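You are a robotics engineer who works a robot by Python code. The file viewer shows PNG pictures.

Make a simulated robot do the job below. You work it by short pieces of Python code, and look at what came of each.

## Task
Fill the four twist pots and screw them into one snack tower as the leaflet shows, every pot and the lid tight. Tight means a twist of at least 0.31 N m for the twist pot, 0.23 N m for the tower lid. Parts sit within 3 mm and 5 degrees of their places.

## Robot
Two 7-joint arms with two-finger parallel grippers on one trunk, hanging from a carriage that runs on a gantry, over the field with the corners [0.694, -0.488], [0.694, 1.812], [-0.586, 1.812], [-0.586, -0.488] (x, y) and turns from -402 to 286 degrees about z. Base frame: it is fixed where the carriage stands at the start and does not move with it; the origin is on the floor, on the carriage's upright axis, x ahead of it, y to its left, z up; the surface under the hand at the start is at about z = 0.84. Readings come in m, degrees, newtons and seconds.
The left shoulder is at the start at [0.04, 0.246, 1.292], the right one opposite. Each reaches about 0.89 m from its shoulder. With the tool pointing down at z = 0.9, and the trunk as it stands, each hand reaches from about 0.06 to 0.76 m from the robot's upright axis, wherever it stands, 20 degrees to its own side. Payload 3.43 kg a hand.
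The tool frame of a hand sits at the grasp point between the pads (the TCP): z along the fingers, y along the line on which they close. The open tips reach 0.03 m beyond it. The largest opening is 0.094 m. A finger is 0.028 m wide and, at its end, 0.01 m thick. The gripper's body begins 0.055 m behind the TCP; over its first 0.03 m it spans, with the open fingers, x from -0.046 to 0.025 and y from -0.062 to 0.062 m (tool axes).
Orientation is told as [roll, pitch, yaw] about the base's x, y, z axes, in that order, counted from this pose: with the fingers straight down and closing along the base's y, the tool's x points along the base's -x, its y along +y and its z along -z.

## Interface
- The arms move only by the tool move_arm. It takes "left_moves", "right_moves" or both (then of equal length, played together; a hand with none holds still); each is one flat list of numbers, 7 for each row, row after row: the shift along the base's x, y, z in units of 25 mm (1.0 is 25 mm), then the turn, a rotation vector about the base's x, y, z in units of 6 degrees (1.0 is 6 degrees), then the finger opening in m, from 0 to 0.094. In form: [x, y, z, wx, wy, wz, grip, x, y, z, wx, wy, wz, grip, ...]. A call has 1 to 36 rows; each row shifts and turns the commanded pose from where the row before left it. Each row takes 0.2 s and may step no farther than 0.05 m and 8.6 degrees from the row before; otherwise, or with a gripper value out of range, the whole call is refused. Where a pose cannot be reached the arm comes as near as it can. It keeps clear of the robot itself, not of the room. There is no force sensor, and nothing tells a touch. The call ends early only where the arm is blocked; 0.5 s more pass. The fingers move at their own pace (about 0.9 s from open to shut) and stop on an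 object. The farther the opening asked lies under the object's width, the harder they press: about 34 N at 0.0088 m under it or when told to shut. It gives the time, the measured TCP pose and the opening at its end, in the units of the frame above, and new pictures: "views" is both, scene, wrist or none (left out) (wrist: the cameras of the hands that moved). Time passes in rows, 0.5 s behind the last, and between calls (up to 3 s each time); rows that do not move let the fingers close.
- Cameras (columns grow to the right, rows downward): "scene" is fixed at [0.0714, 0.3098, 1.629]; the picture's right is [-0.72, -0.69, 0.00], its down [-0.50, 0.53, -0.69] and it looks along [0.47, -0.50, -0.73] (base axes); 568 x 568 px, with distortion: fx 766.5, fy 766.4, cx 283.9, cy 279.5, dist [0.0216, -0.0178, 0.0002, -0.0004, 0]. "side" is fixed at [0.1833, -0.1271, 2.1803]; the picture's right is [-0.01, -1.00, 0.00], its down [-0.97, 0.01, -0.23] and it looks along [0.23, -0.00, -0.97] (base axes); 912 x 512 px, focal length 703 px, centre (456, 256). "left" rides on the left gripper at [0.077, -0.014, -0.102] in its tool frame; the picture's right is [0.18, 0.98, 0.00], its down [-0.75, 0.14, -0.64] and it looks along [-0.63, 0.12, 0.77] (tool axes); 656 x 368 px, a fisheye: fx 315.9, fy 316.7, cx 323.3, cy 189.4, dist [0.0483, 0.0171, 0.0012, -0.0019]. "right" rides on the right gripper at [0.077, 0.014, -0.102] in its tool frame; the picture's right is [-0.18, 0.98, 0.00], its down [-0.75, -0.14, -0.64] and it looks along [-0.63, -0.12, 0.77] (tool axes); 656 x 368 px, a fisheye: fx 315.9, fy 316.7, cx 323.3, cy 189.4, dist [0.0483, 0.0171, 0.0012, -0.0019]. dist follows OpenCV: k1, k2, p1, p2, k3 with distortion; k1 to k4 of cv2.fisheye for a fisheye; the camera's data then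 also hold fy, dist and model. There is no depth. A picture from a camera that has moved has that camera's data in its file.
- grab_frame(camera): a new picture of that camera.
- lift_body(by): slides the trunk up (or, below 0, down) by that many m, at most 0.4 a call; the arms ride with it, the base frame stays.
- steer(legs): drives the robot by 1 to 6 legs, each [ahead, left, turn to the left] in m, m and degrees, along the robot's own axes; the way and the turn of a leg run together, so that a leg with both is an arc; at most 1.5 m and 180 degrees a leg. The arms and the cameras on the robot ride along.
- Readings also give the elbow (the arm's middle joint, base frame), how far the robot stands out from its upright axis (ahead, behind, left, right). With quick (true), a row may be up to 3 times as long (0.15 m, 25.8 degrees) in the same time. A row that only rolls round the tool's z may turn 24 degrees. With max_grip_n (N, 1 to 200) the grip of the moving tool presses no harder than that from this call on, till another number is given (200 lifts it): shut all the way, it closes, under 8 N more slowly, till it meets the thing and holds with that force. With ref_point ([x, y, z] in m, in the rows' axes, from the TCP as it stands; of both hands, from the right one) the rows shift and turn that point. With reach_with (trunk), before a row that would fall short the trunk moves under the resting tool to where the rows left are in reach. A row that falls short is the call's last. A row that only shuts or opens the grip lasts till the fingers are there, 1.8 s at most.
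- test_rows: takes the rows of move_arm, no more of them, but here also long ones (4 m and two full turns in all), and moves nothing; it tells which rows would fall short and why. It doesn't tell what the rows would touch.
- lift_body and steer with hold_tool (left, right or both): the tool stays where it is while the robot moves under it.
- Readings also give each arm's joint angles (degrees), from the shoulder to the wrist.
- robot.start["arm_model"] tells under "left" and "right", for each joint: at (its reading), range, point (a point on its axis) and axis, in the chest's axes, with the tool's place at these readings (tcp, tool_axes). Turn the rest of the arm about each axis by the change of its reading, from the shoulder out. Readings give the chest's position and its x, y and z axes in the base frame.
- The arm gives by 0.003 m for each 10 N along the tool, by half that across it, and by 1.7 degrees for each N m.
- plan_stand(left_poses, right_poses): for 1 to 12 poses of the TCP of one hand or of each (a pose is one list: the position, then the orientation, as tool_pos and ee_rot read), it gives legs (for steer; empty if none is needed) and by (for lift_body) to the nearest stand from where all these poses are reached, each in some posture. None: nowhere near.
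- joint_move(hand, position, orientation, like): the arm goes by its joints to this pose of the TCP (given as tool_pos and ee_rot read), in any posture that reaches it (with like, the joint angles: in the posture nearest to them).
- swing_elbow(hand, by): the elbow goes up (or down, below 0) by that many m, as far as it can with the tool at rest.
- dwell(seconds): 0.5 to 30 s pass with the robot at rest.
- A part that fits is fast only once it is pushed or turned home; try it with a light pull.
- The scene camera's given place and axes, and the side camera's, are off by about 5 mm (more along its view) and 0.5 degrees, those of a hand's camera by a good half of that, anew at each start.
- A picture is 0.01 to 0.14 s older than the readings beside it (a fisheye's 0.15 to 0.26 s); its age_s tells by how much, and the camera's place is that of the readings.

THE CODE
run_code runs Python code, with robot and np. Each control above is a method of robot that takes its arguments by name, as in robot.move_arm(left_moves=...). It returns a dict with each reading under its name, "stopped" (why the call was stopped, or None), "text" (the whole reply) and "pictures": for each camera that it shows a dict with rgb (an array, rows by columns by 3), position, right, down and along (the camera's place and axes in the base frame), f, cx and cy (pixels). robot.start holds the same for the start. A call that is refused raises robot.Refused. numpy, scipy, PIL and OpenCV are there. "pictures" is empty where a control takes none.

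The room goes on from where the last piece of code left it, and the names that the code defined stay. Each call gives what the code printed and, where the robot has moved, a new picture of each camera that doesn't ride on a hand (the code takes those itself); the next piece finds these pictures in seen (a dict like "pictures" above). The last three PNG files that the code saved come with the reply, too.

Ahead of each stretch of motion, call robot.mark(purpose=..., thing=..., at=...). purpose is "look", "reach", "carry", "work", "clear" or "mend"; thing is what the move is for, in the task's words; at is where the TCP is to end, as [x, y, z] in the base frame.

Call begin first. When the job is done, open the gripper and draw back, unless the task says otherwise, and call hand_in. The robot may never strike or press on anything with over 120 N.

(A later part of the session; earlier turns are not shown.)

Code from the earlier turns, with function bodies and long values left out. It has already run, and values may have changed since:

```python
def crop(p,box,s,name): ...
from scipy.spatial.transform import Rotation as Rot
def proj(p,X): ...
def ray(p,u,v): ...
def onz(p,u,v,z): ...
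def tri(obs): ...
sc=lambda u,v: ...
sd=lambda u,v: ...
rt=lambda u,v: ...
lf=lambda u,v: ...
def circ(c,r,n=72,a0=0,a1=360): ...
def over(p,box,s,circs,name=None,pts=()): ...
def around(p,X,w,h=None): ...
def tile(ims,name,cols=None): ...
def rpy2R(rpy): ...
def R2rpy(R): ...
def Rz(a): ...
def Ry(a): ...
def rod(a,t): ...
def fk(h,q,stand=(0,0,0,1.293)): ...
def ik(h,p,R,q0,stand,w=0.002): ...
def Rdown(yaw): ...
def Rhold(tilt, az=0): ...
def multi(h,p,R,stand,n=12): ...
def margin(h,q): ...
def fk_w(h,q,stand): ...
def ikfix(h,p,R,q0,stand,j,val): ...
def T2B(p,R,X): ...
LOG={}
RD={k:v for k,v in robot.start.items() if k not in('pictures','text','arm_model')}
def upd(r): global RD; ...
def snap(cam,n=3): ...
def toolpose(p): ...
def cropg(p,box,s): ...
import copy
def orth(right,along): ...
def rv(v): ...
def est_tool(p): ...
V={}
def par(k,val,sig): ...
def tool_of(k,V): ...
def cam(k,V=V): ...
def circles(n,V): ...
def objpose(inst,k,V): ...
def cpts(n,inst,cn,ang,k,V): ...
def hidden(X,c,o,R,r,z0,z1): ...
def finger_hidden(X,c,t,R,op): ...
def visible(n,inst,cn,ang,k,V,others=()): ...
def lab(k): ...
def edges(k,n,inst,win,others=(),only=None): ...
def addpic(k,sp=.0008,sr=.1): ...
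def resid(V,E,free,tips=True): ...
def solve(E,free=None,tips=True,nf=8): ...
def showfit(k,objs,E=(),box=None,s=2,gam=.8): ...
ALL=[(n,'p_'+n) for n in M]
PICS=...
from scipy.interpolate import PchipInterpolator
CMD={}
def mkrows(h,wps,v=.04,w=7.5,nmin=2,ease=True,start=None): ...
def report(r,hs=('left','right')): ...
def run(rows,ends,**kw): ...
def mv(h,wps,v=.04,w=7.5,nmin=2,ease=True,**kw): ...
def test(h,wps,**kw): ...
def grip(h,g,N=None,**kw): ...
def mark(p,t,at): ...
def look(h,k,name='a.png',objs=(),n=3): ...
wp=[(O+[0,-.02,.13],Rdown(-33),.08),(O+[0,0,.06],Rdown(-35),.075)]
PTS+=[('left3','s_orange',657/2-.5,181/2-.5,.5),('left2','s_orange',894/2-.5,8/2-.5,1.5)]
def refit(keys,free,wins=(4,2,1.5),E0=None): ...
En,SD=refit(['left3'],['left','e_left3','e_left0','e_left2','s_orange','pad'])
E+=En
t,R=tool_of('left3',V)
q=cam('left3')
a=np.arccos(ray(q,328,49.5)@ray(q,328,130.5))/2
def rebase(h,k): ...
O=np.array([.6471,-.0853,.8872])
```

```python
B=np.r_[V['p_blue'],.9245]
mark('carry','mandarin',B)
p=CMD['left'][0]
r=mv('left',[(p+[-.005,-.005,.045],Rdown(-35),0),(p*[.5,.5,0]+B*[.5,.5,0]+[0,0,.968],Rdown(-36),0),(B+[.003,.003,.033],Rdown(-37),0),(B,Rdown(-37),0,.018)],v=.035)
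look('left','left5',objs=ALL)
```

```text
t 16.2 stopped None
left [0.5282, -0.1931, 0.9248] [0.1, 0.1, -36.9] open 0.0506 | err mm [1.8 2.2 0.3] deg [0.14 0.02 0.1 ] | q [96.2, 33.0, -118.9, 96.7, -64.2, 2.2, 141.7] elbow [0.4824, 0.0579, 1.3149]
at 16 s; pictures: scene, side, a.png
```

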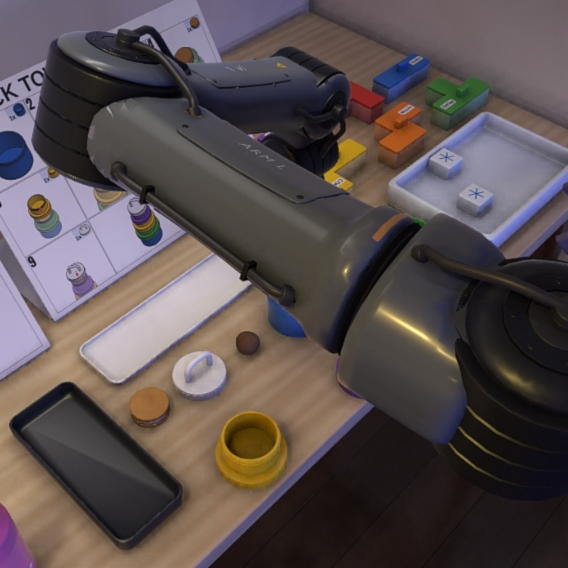

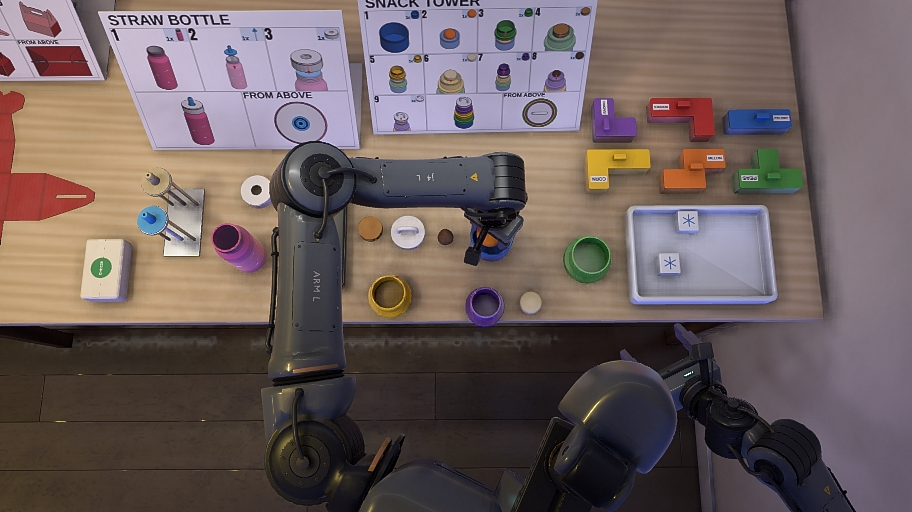

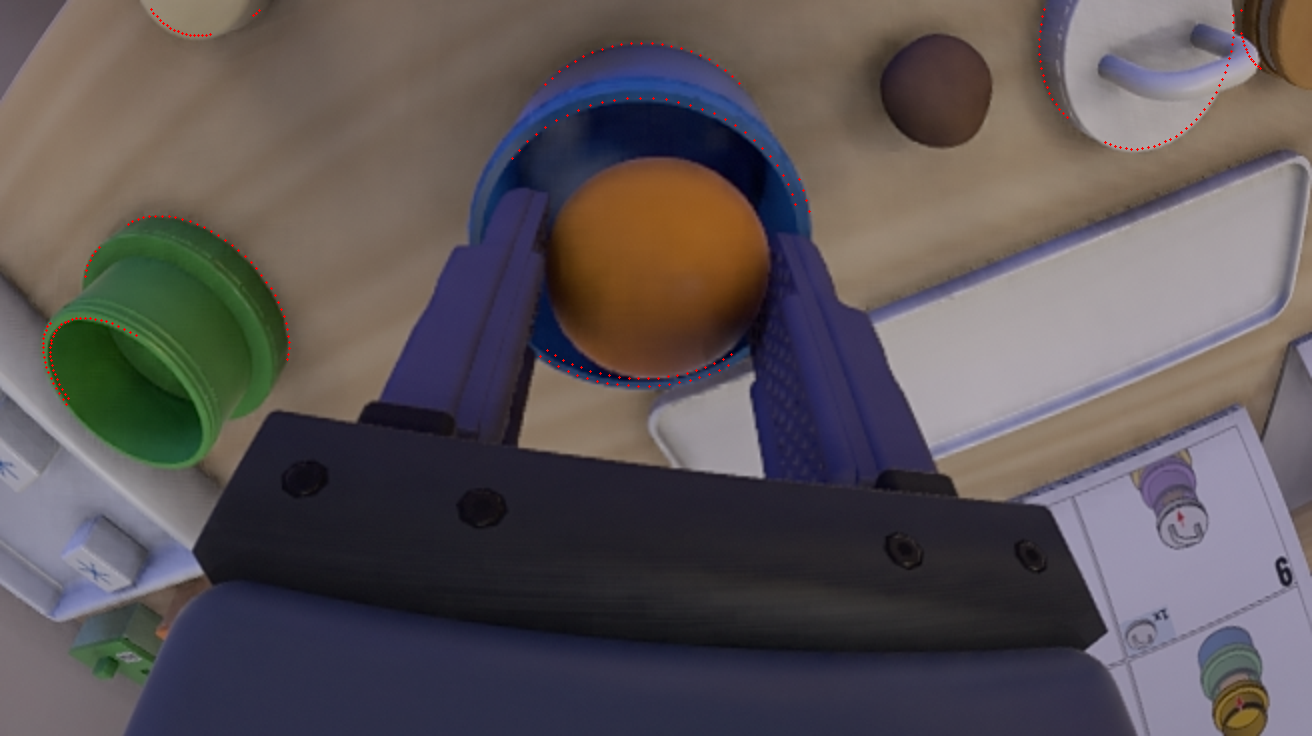

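```python
PICS['left5']=[o for o in ALL if o[0] in('blue','green','lid','cheese')]
PTS+=[('left5','s_choc',936/2-.5,90/2-.5,.7)]
En,SD=refit(['left5'],['left','e_left3','e_left5','e_left0','e_left2','s_orange','pad'],E0=[e for e in E if e[0]=='left3'])
E+=En
for k in SD: print(k,V[k],SD[k])
def rep(k):
    h=LOG[k]['cam'];t,R=tool_of(k,V);c=LOG[k]['cmd'][0];print(k,'fit',t,R2rpy(R).round(2),'fit-cmd',((t-c)*1e3).round(1),'read-cmd',((est_tool(LOG[k])[0]-c)*1e3).round(1))
rep('left5');rep('left3')
showfit('left5',ALL,En).save('a.png')
q=cam('left5');print('choc r',[np.sin(np.arccos(ray(q,*a)@ray(q,*b))/2)*np.linalg.norm(V['s_choc'][:3]-q['position']) for a,b in[((440,45),(495.5,45)),((468,16.5),(468,73))]])
```

```text
left [-0.0057 -0.0003  0.0031  0.001  -0.0007  0.0052] [0.0004 0.0003 0.0004 0.0016 0.0022 0.0014]
e_left3 [-0.0011  0.0012  0.0003  0.0003  0.0004 -0.0018] [0.0003 0.0004 0.0005 0.0016 0.0016 0.0016]
e_left5 [-0.0001  0.0008 -0.0007 -0.0004 -0.0005  0.0006] [0.0002 0.0002 0.0004 0.0014 0.0016 0.0014]
e_left0 [-0.0001  0.0001 -0.0001  0.0003  0.0001 -0.0001] [0.0007 0.0007 0.0008 0.0016 0.0016 0.0017]
e_left2 [-0.0003  0.0003  0.      0.0004  0.0005  0.0003] [0.0008 0.0008 0.0008 0.0017 0.0017 0.0017]
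s_orange [ 0.6472 -0.0854  0.8633  0.024 ] [0.0007 0.0005 0.0015 0.01  ]
pad [0.0135 0.029 ] [0.0001 0.0002]
left5 fit [ 0.5275 -0.1921  0.9245] [  0.08   0.05 -36.86] fit-cmd [ 1.2  3.1 -0. ] read-cmd [1.2 2.4 0.7]
left3 fit [ 0.645  -0.0858  0.9476] [ -0.09   0.03 -35.05] fit-cmd [-2.5 -0.8  0.6] read-cmd [-1.4 -2.1  0.3]
choc r [np.float64(0.015501058403388616), np.float64(0.01573432665147267)]
at 16 s; pictures: a.png
```

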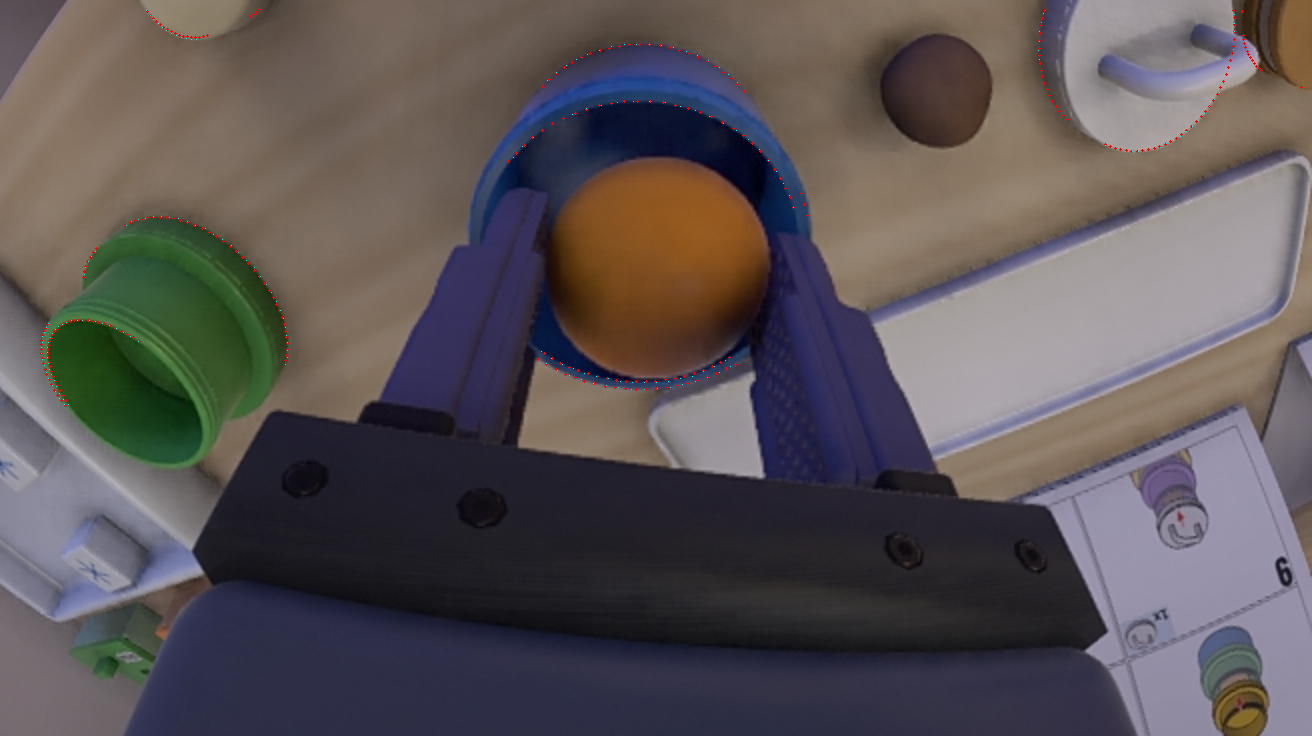

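```python
CMD['left'][0]=CMD['left'][0]+[.001,.0015,0]
G=np.r_[V['p_green'],.895]
mark('clear','mandarin',CMD['left'][0])
r=grip('left',.062)
look('left','left6','b.png')
mark('reach','green twist pot',G)
p=CMD['left'][0]
wp=[(p+[-.006,-.03,.018],Rdown(-37),.08),(G+[.005,.03,.055],Rdown(-37),.094),(G+[0,0,.043],Rdown(-37),.094,.025)]
r=mv('left',wp)
look('left','left7',objs=ALL)
```

```text
t 16.7 stopped None
left [0.5282, -0.1932, 0.9247] [0.1, 0.1, -36.9] open 0.0624 | err mm [0.8 0.6 0.2] deg [0.14 0.02 0.1 ] | q [96.1, 33.0, -118.9, 96.7, -64.2, 2.2, 141.7] elbow [0.4824, 0.0579, 1.3149]
t 18.6 stopped None
left [0.4903, -0.3826, 0.9378] [0.1, 0.2, -36.9] open 0.0938 | err mm [ 3.3 -0.3 -0.2] deg [0.2 0.1 0.1] | q [93.4, 2.4, -114.1, 69.5, -68.7, 11.5, 147.2] elbow [0.4449, -0.1167, 1.3016]
at 19 s; pictures: scene, side, b.png, a.png
```

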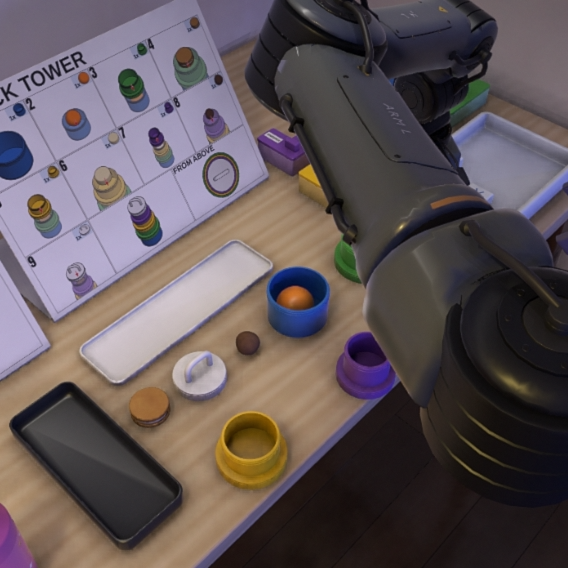

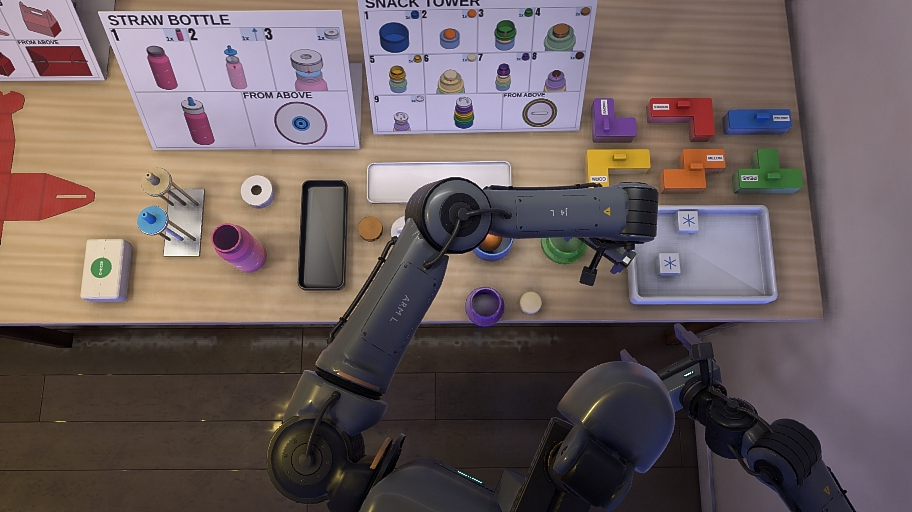

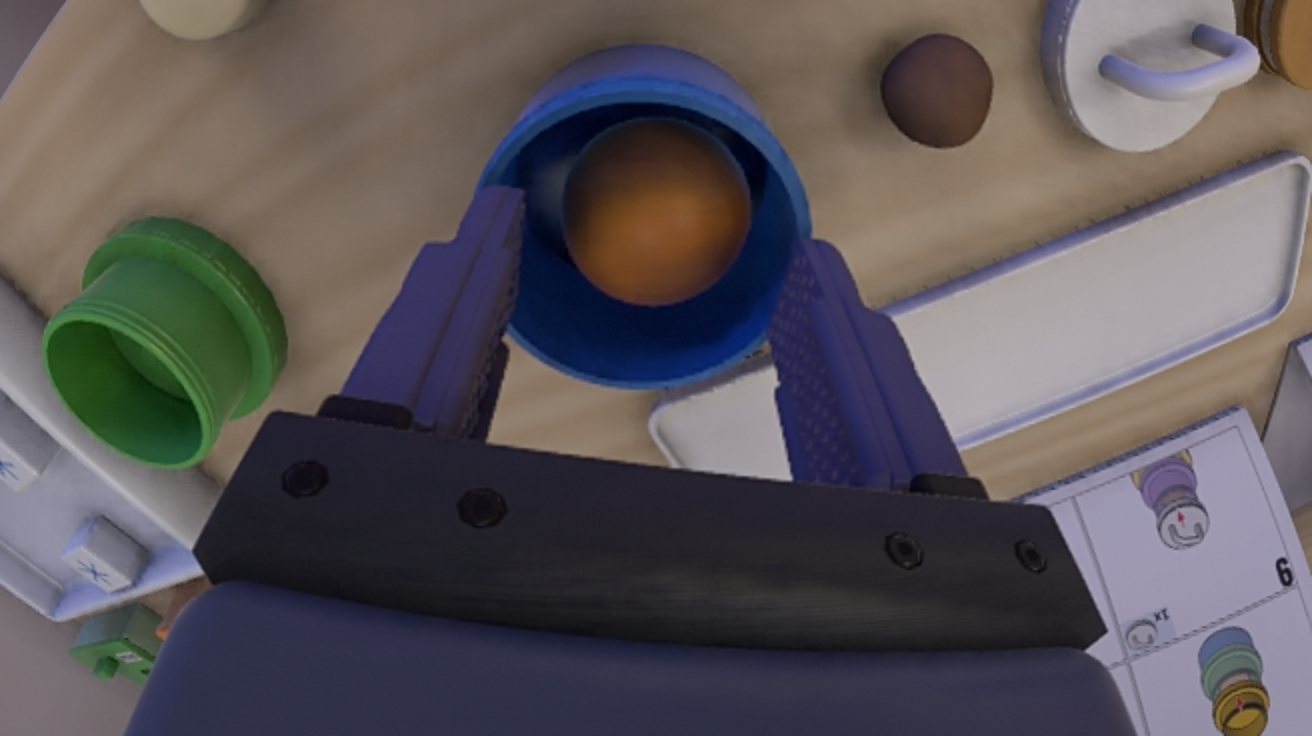

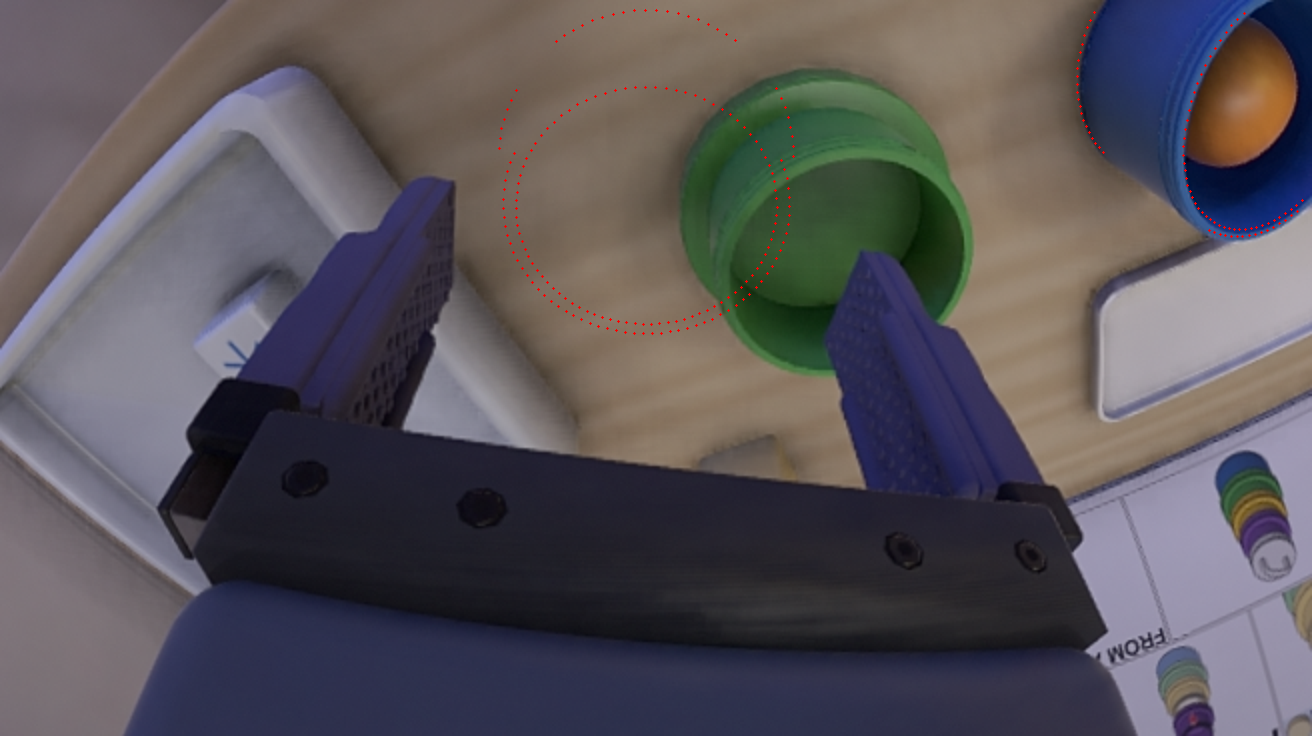

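```python
rows,end,Z=mkrows('left',wp,start=[p,Rdown(-37),.062]);print(Z[:,:3]);print(r['text'])
for c in('scene','side','right'): LOG[c+'7']=snap(c,3);addpic(c+'7')
q=cam('left7');g=onz(q,850/2,262/2,.888);print(g)
par('p_green2',g[:2],.01)
ALL2=[(n,'p_green2' if n=='green' else i) for n,i in ALL]
PICS['left7']=[o for o in ALL2 if o[0] in('blue','green')]
En,SD=refit(['left7'],['p_green2','e_left7'],wins=(7,4,2,1.5))
for k in SD: print(k,V[k],SD[k])
rep('left7')
showfit('left7',ALL2,En).save('a.png');showfit('scene7',ALL2,[],(110,200,450,500),3).save('b.png');showfit('right7',ALL2).save('c.png')
```

```text
[[ 0.5274 -0.1938  0.9245]
 [ 0.525  -0.2057  0.9337]
 [ 0.5189 -0.2351  0.9439]
 [ 0.5088 -0.2781  0.9475]
 [ 0.4986 -0.3211  0.9495]
 [ 0.4914 -0.3554  0.9499]
 [ 0.488  -0.3752  0.9426]
 [ 0.487  -0.3823  0.938 ]]
time: 18.6
left_tool_pos: [0.4903, -0.3826, 0.9378]
left_ee_rot: [0.1, 0.2, -36.9]
left_opening: 0.0938
left_joint angles: [93.4, 2.4, -114.1, 69.5, -68.7, 11.5, 147.2]
left_elbow: [0.4449, -0.1167, 1.3016]
right_tool_pos: [0.2918, -0.4684, 0.9999]
right_ee_rot: [-0.3, 44.9, -155.1]
right_opening: 0.0942
right_joint angles: [34.0, 68.0, -51.4, 136.4, -43.9, -24.0, -99.5]
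right_elbow: [-0.1119, -0.716, 1.1822]
left joints allow a turn about the tool's z of: [340.0, -30.0]
trunk travel left (down, up): [-0.525, 0.256]
robot x, y, heading: [-0.0021, -0.1632, -25.6]
stands out: [0.588, 0.094, 0.316, 0.627]
chest position: [0.0009, -0.1601, 1.292]
chest axes: [[0.9008, -0.4342, 0.0], [0.4342, 0.9008, 0.0001], [-0.0001, -0.0001, 1.0]]
[ 0.5235 -0.3378  0.888 ]
p_green2 [ 0.5252 -0.3387] [0.0003 0.0003]
e_left7 [-0.0008  0.0004 -0.0009 -0.      0.0006  0.0008] [0.0004 0.0003 0.0003 0.0015 0.0016 0.0016]
left7 fit [ 0.4894 -0.3816  0.9367] [  0.04   0.24 -36.9 ] fit-cmd [ 2.4  0.6 -1.3] read-cmd [ 3.2  0.2 -0.5]
at 19 s; pictures: a.png, b.png, c.png
```

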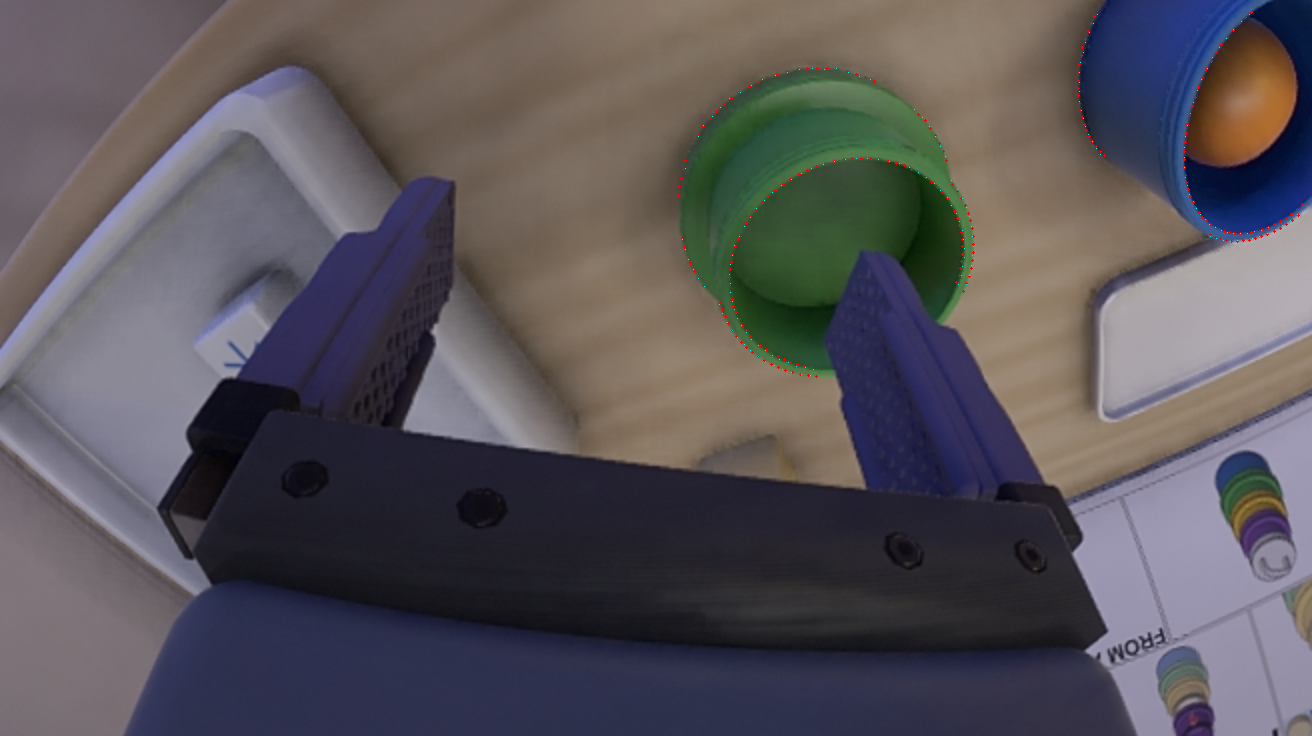

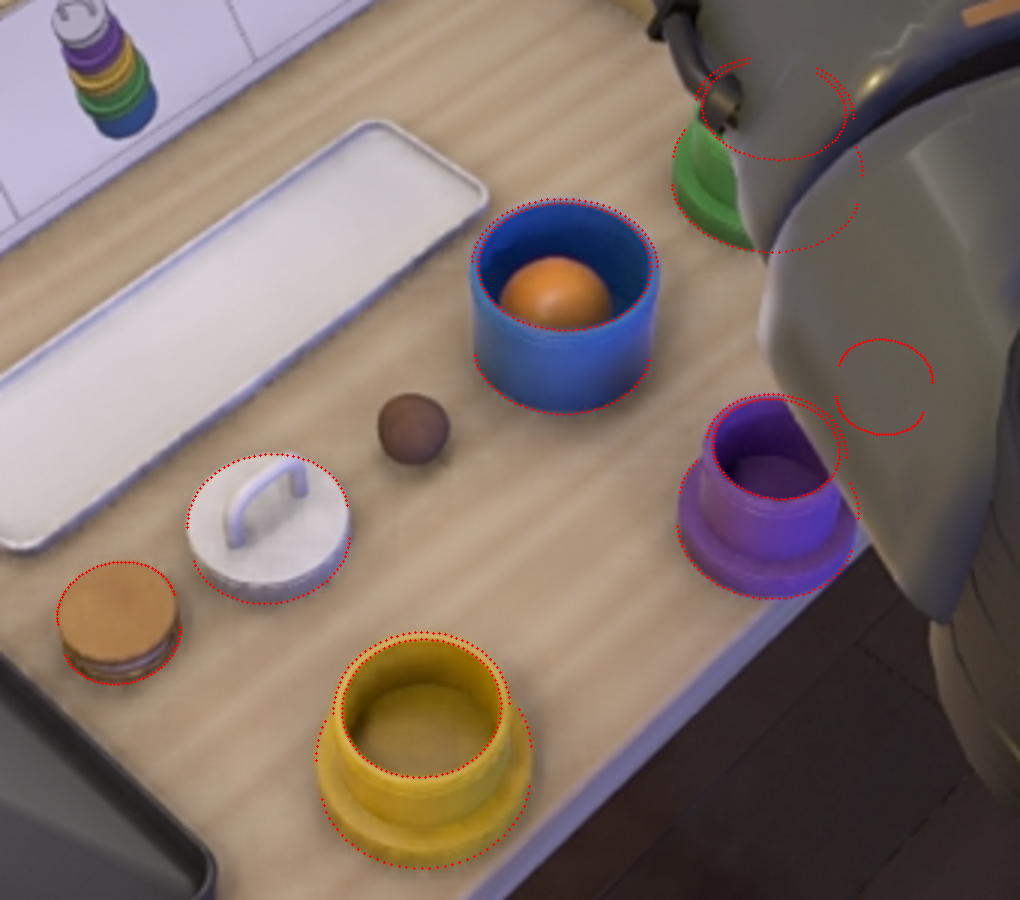

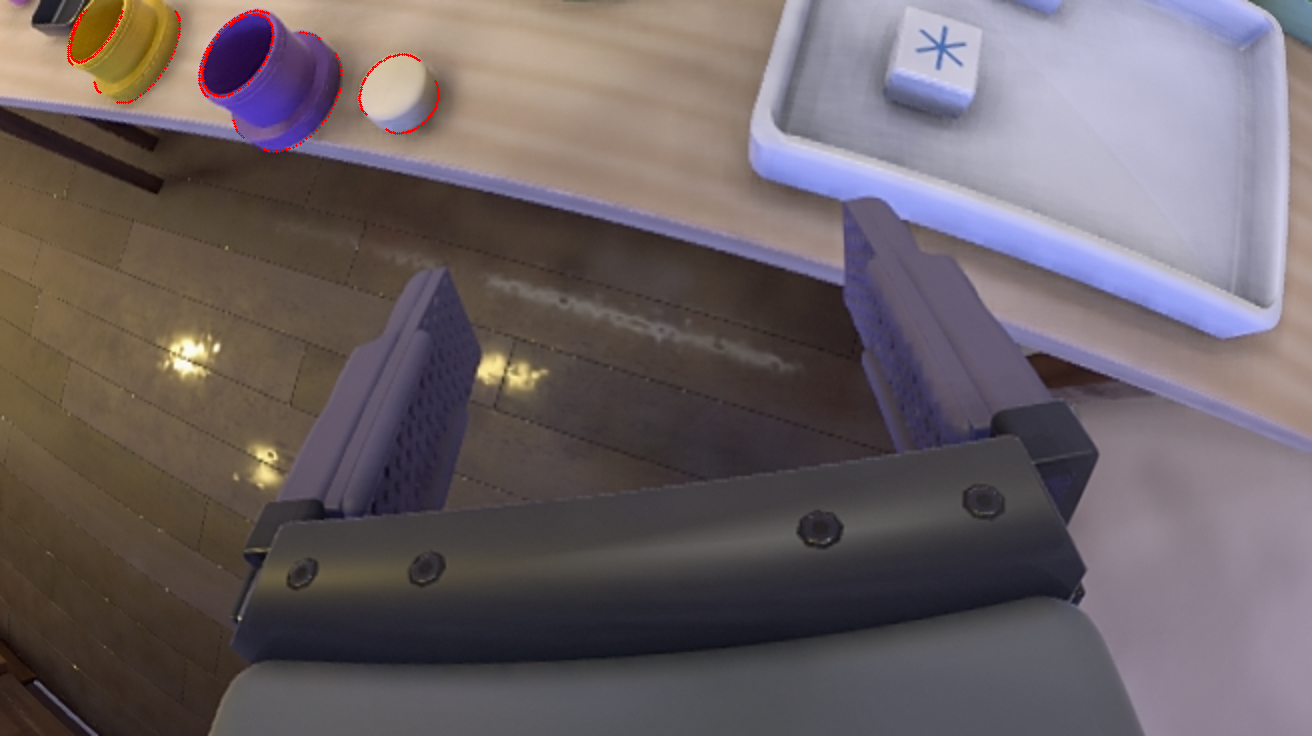

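```python
E+=En
T=V['T'][0]
PICS['right7']=[o for o in ALL if o[0] in('purple','cheese','yellow')]
En,SD=refit(['right7'],['e_right7'],wins=(2,1.5))
q=cam('right7')
for u,v in[(400,160),(600,205),(700,229),(800,258)]: print('edge',onz(q,u/2,v/2,T))
print('tray',onz(q,750/2,135/2,T+.025),onz(q,752/2,165/2,T),onz(q,785/2,5/2,T+.025))
crop(LOG['right7'],(250,60,430,160),6,'b.png')
CMD['left'][0]=CMD['left'][0]+[.0005,0,0]
B=np.r_[V['p_blue'],.901]
mark('reach','blue twist pot',B)
p=CMD['left'][0]
r=mv('left',[(p+[.008,.04,.012],Rdown(-37),.094),(B+[-.003,-.025,.05],Rdown(-37),.094),(B+[0,0,.036],Rdown(-37),.094,.02)],v=.035)
look('left','left8',objs=ALL2)
```

```text
edge [ 0.3669 -0.2812  0.8385]
edge [ 0.3668 -0.399   0.8385]
edge [ 0.3678 -0.4492  0.8385]
edge [ 0.3675 -0.498   0.8385]
tray [ 0.4092 -0.4616  0.8635] [ 0.406  -0.4641  0.8385] [ 0.4834 -0.4598  0.8635]
t 20.5 stopped None
left [0.5281, -0.1946, 0.9381] [0.0, 0.0, -36.9] open 0.0938 | err mm [1.7 0.7 1.1] deg [0.  0.  0.1] | q [97.0, 33.6, -116.8, 97.8, -66.5, 2.8, 142.1] elbow [0.4822, 0.0622, 1.317]
at 21 s; pictures: scene, side, b.png, a.png
```

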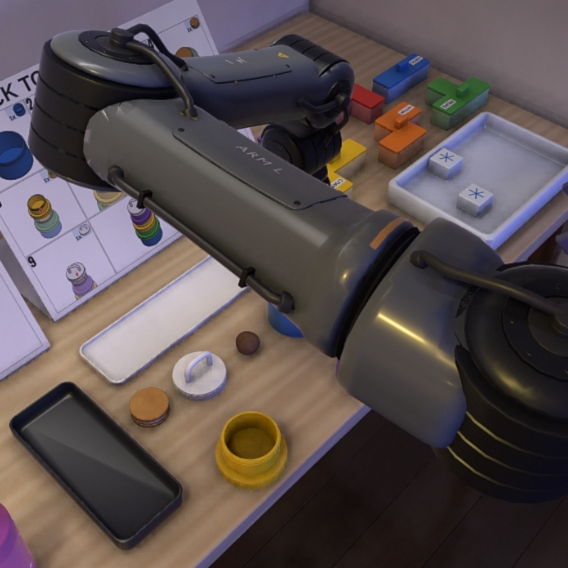

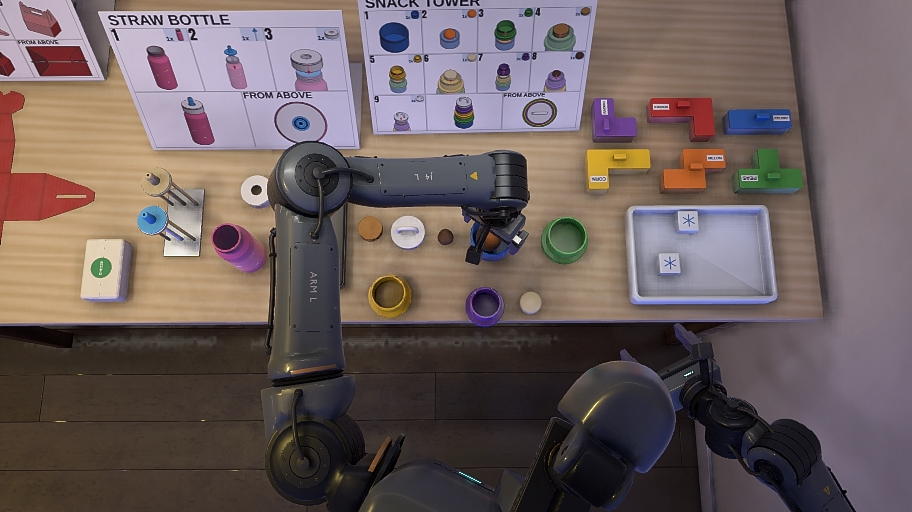

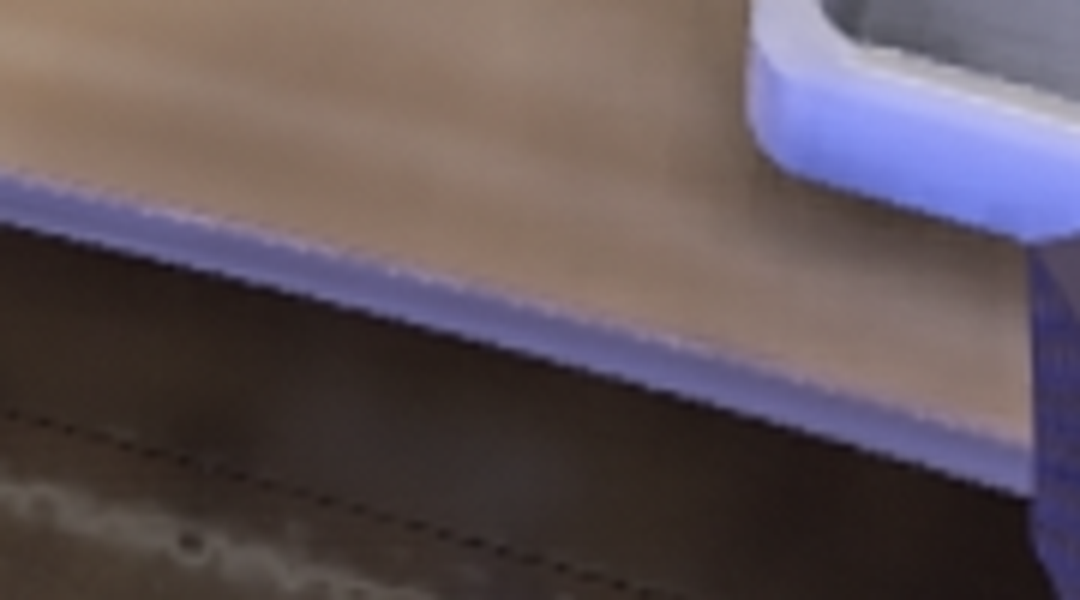

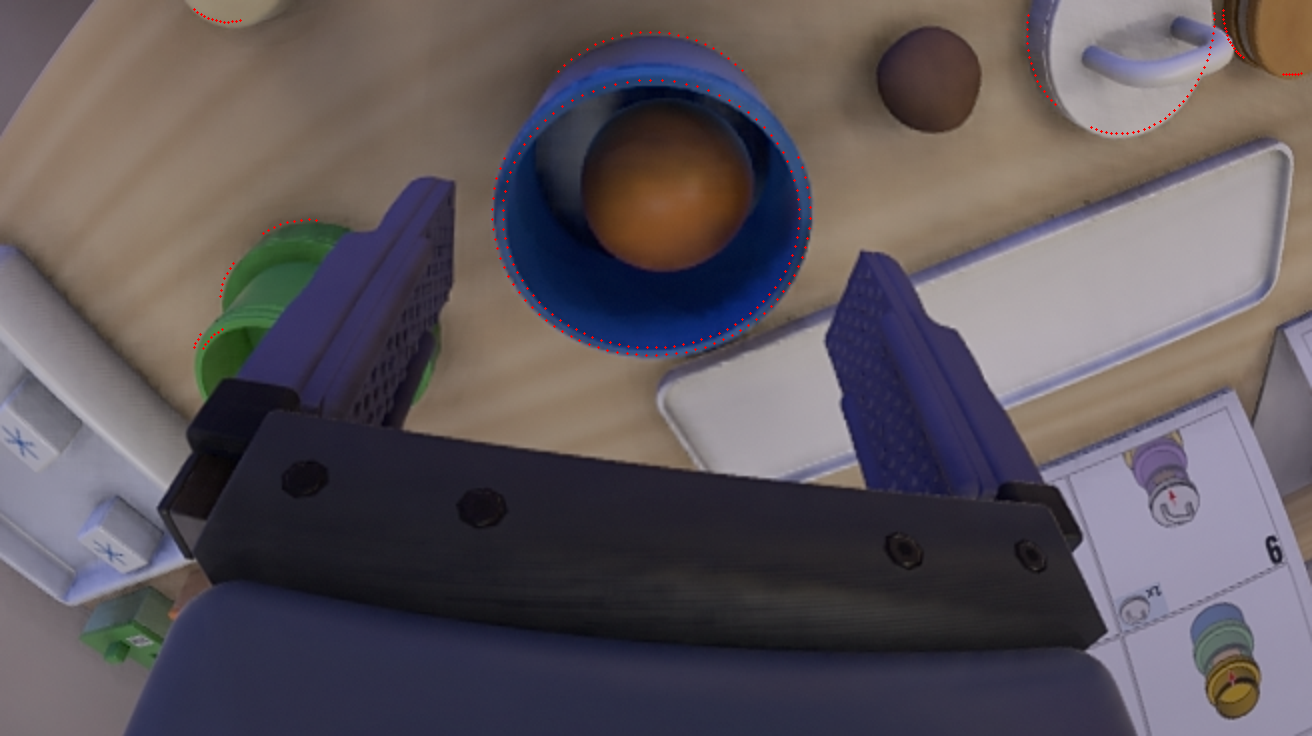

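```python
PICS['left8']=[o for o in ALL2 if o[0] in('blue','lid')]
En,SD=refit(['left8'],['e_left8'],wins=(3,2,1.5));E+=En;rep('left8')
rebase('left','left8')
r=mv('left',[(B,Rdown(-37),.094)],v=.018)
r=grip('left',0,15)
look('left','left9',objs=ALL2)
TW=np.array([.418,-.382])
RH=Rhold(5,5);Hc=np.r_[TW,T+.0205];HP=Hc-RH[:,2]*.014
PRE=HP-Rz(5)@[.10,0,-.012]
wpR=[((CMD['right'][0]+PRE)/2+[0,.0,-.005],Rhold(25,14),.094),(PRE,RH,.094)]
test('right',wpR+[(HP,RH,.094)])
```

```text
left8 fit [ 0.5262 -0.195   0.9382] [ -0.04   0.   -36.85] fit-cmd [-0.2  0.2  1.2] read-cmd [1.1 0.  0.9]
t 21.7 stopped None
left [0.5271, -0.1967, 0.8989] [0.0, 0.0, -36.9] open 0.0938 | err mm [ 0.7 -1.4 -2.1] deg [0.  0.  0.1] | q [94.4, 32.0, -119.6, 95.3, -62.6, 1.3, 141.4] elbow [0.4869, 0.0563, 1.2957]
t 23.1 stopped None
left [0.5266, -0.1962, 0.8988] [0.0, 0.0, -36.9] open 0.0806 | err mm [ 0.2 -0.9 -2.2] deg [0.  0.  0.1] | q [94.4, 32.0, -119.6, 95.4, -62.6, 1.2, 141.5] elbow [0.4869, 0.0563, 1.2957]
12 every row is in reach
at 23 s; pictures: scene, side, a.png
```

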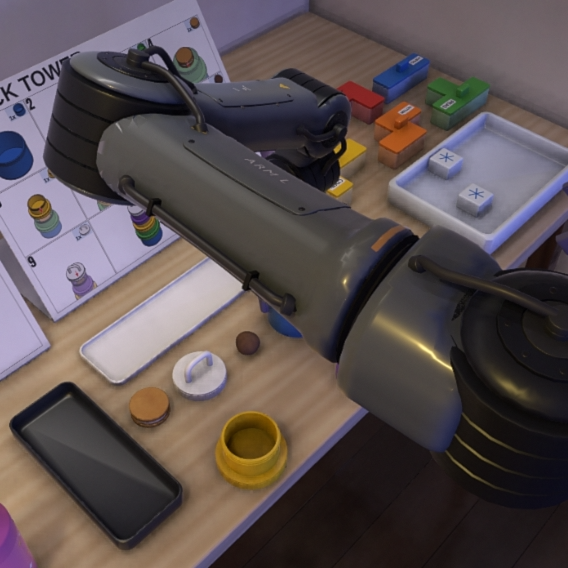

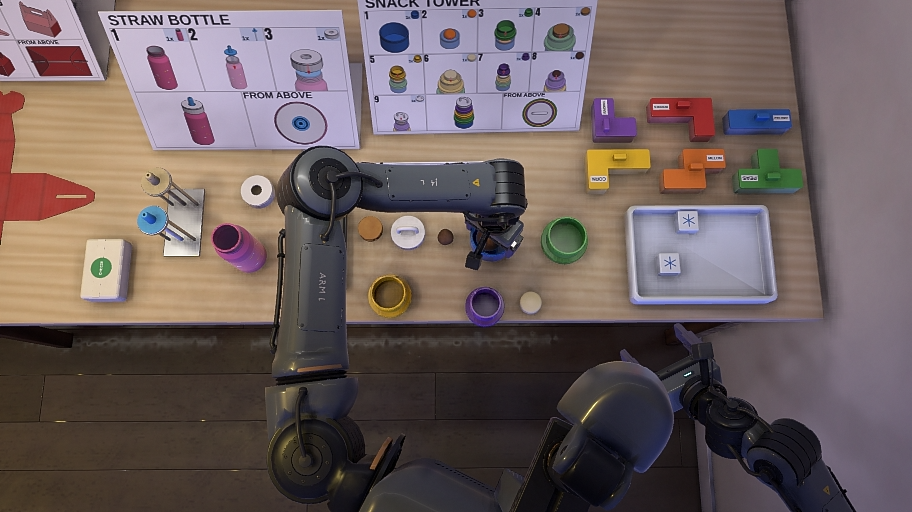

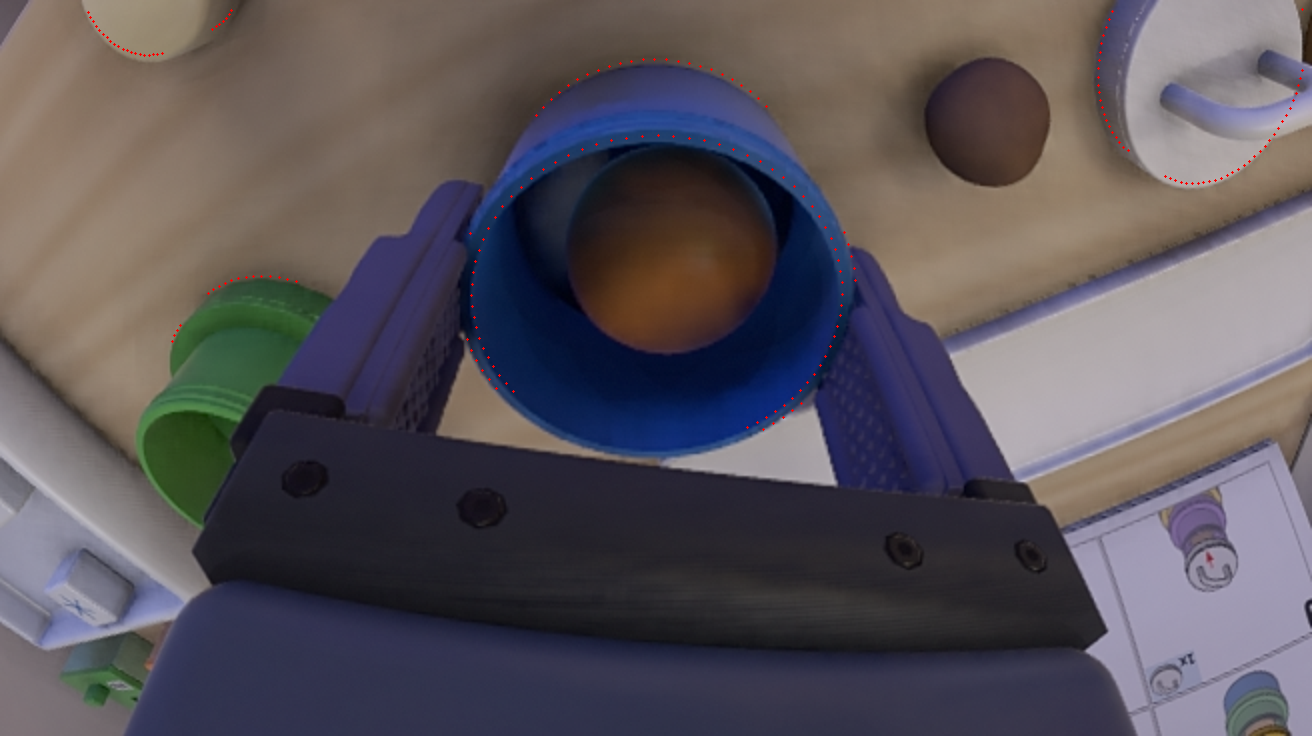

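```python
p=CMD['left'][0];D=np.r_[TW,p[2]]
mark('carry','blue twist pot',D)
wl=[(p+[-.003,-.005,.045],Rdown(-37),0),((p+D)/2+[-.005,.003,.075],Rdown(-37),0),(D+[.002,.004,.05],Rdown(-37),0),(D+[0,0,.012],Rdown(-37),0,.022),(D+[0,0,-.001],Rdown(-37),0,.008)]
rl,el,Z=mkrows('left',wl,v=.035);rr,er,_=mkrows('right',wpR,nmin=len(rl)-2)
print(Z[:,:3])
r=run({'left':rl,'right':rr},{'left':el,'right':er})
par('p_blue2',TW,.01)
ALL3=[(n,{'green':'p_green2','blue':'p_blue2'}.get(n,i)) for n,i in ALL]
look('left','left10','a.png',ALL3);look('right','right10','b.png',ALL3)
```

```text
[[ 0.5264 -0.1953  0.901 ]
 [ 0.5261 -0.1957  0.9151]
 [ 0.5241 -0.1991  0.9418]
 [ 0.5156 -0.2118  0.9576]
 [ 0.4962 -0.2403  0.9691]
 [ 0.4746 -0.2734  0.9754]
 [ 0.4569 -0.3044  0.9748]
 [ 0.4382 -0.341   0.9683]
 [ 0.4238 -0.3702  0.9582]
 [ 0.4193 -0.3794  0.9445]
 [ 0.4181 -0.3817  0.9205]
 [ 0.418  -0.382   0.9071]
 [ 0.418  -0.382   0.9011]
 [ 0.418  -0.382   0.9   ]]
t 26.3 stopped None
left [0.4197, -0.3826, 0.8997] [0.0, 0.0, -36.9] open 0.0806 | err mm [ 1.7 -0.6 -0.3] deg [0.  0.  0.1] | q [90.0, 1.7, -113.5, 79.6, -66.8, 4.0, 157.6] elbow [0.4397, -0.1207, 1.2758]
right [0.3021, -0.3914, 0.8719] [0.8, 85.0, -174.5] open 0.0942 | err mm [-2.4  0.5 -0.3] deg [-0.07 -0.01 -0.3 ] | q [-4.3, 41.0, -64.6, 110.9, 37.6, 2.0, -158.9] elbow [-0.1648, -0.5781, 1.0117]
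at 26 s; pictures: scene, side, a.png, b.png
```

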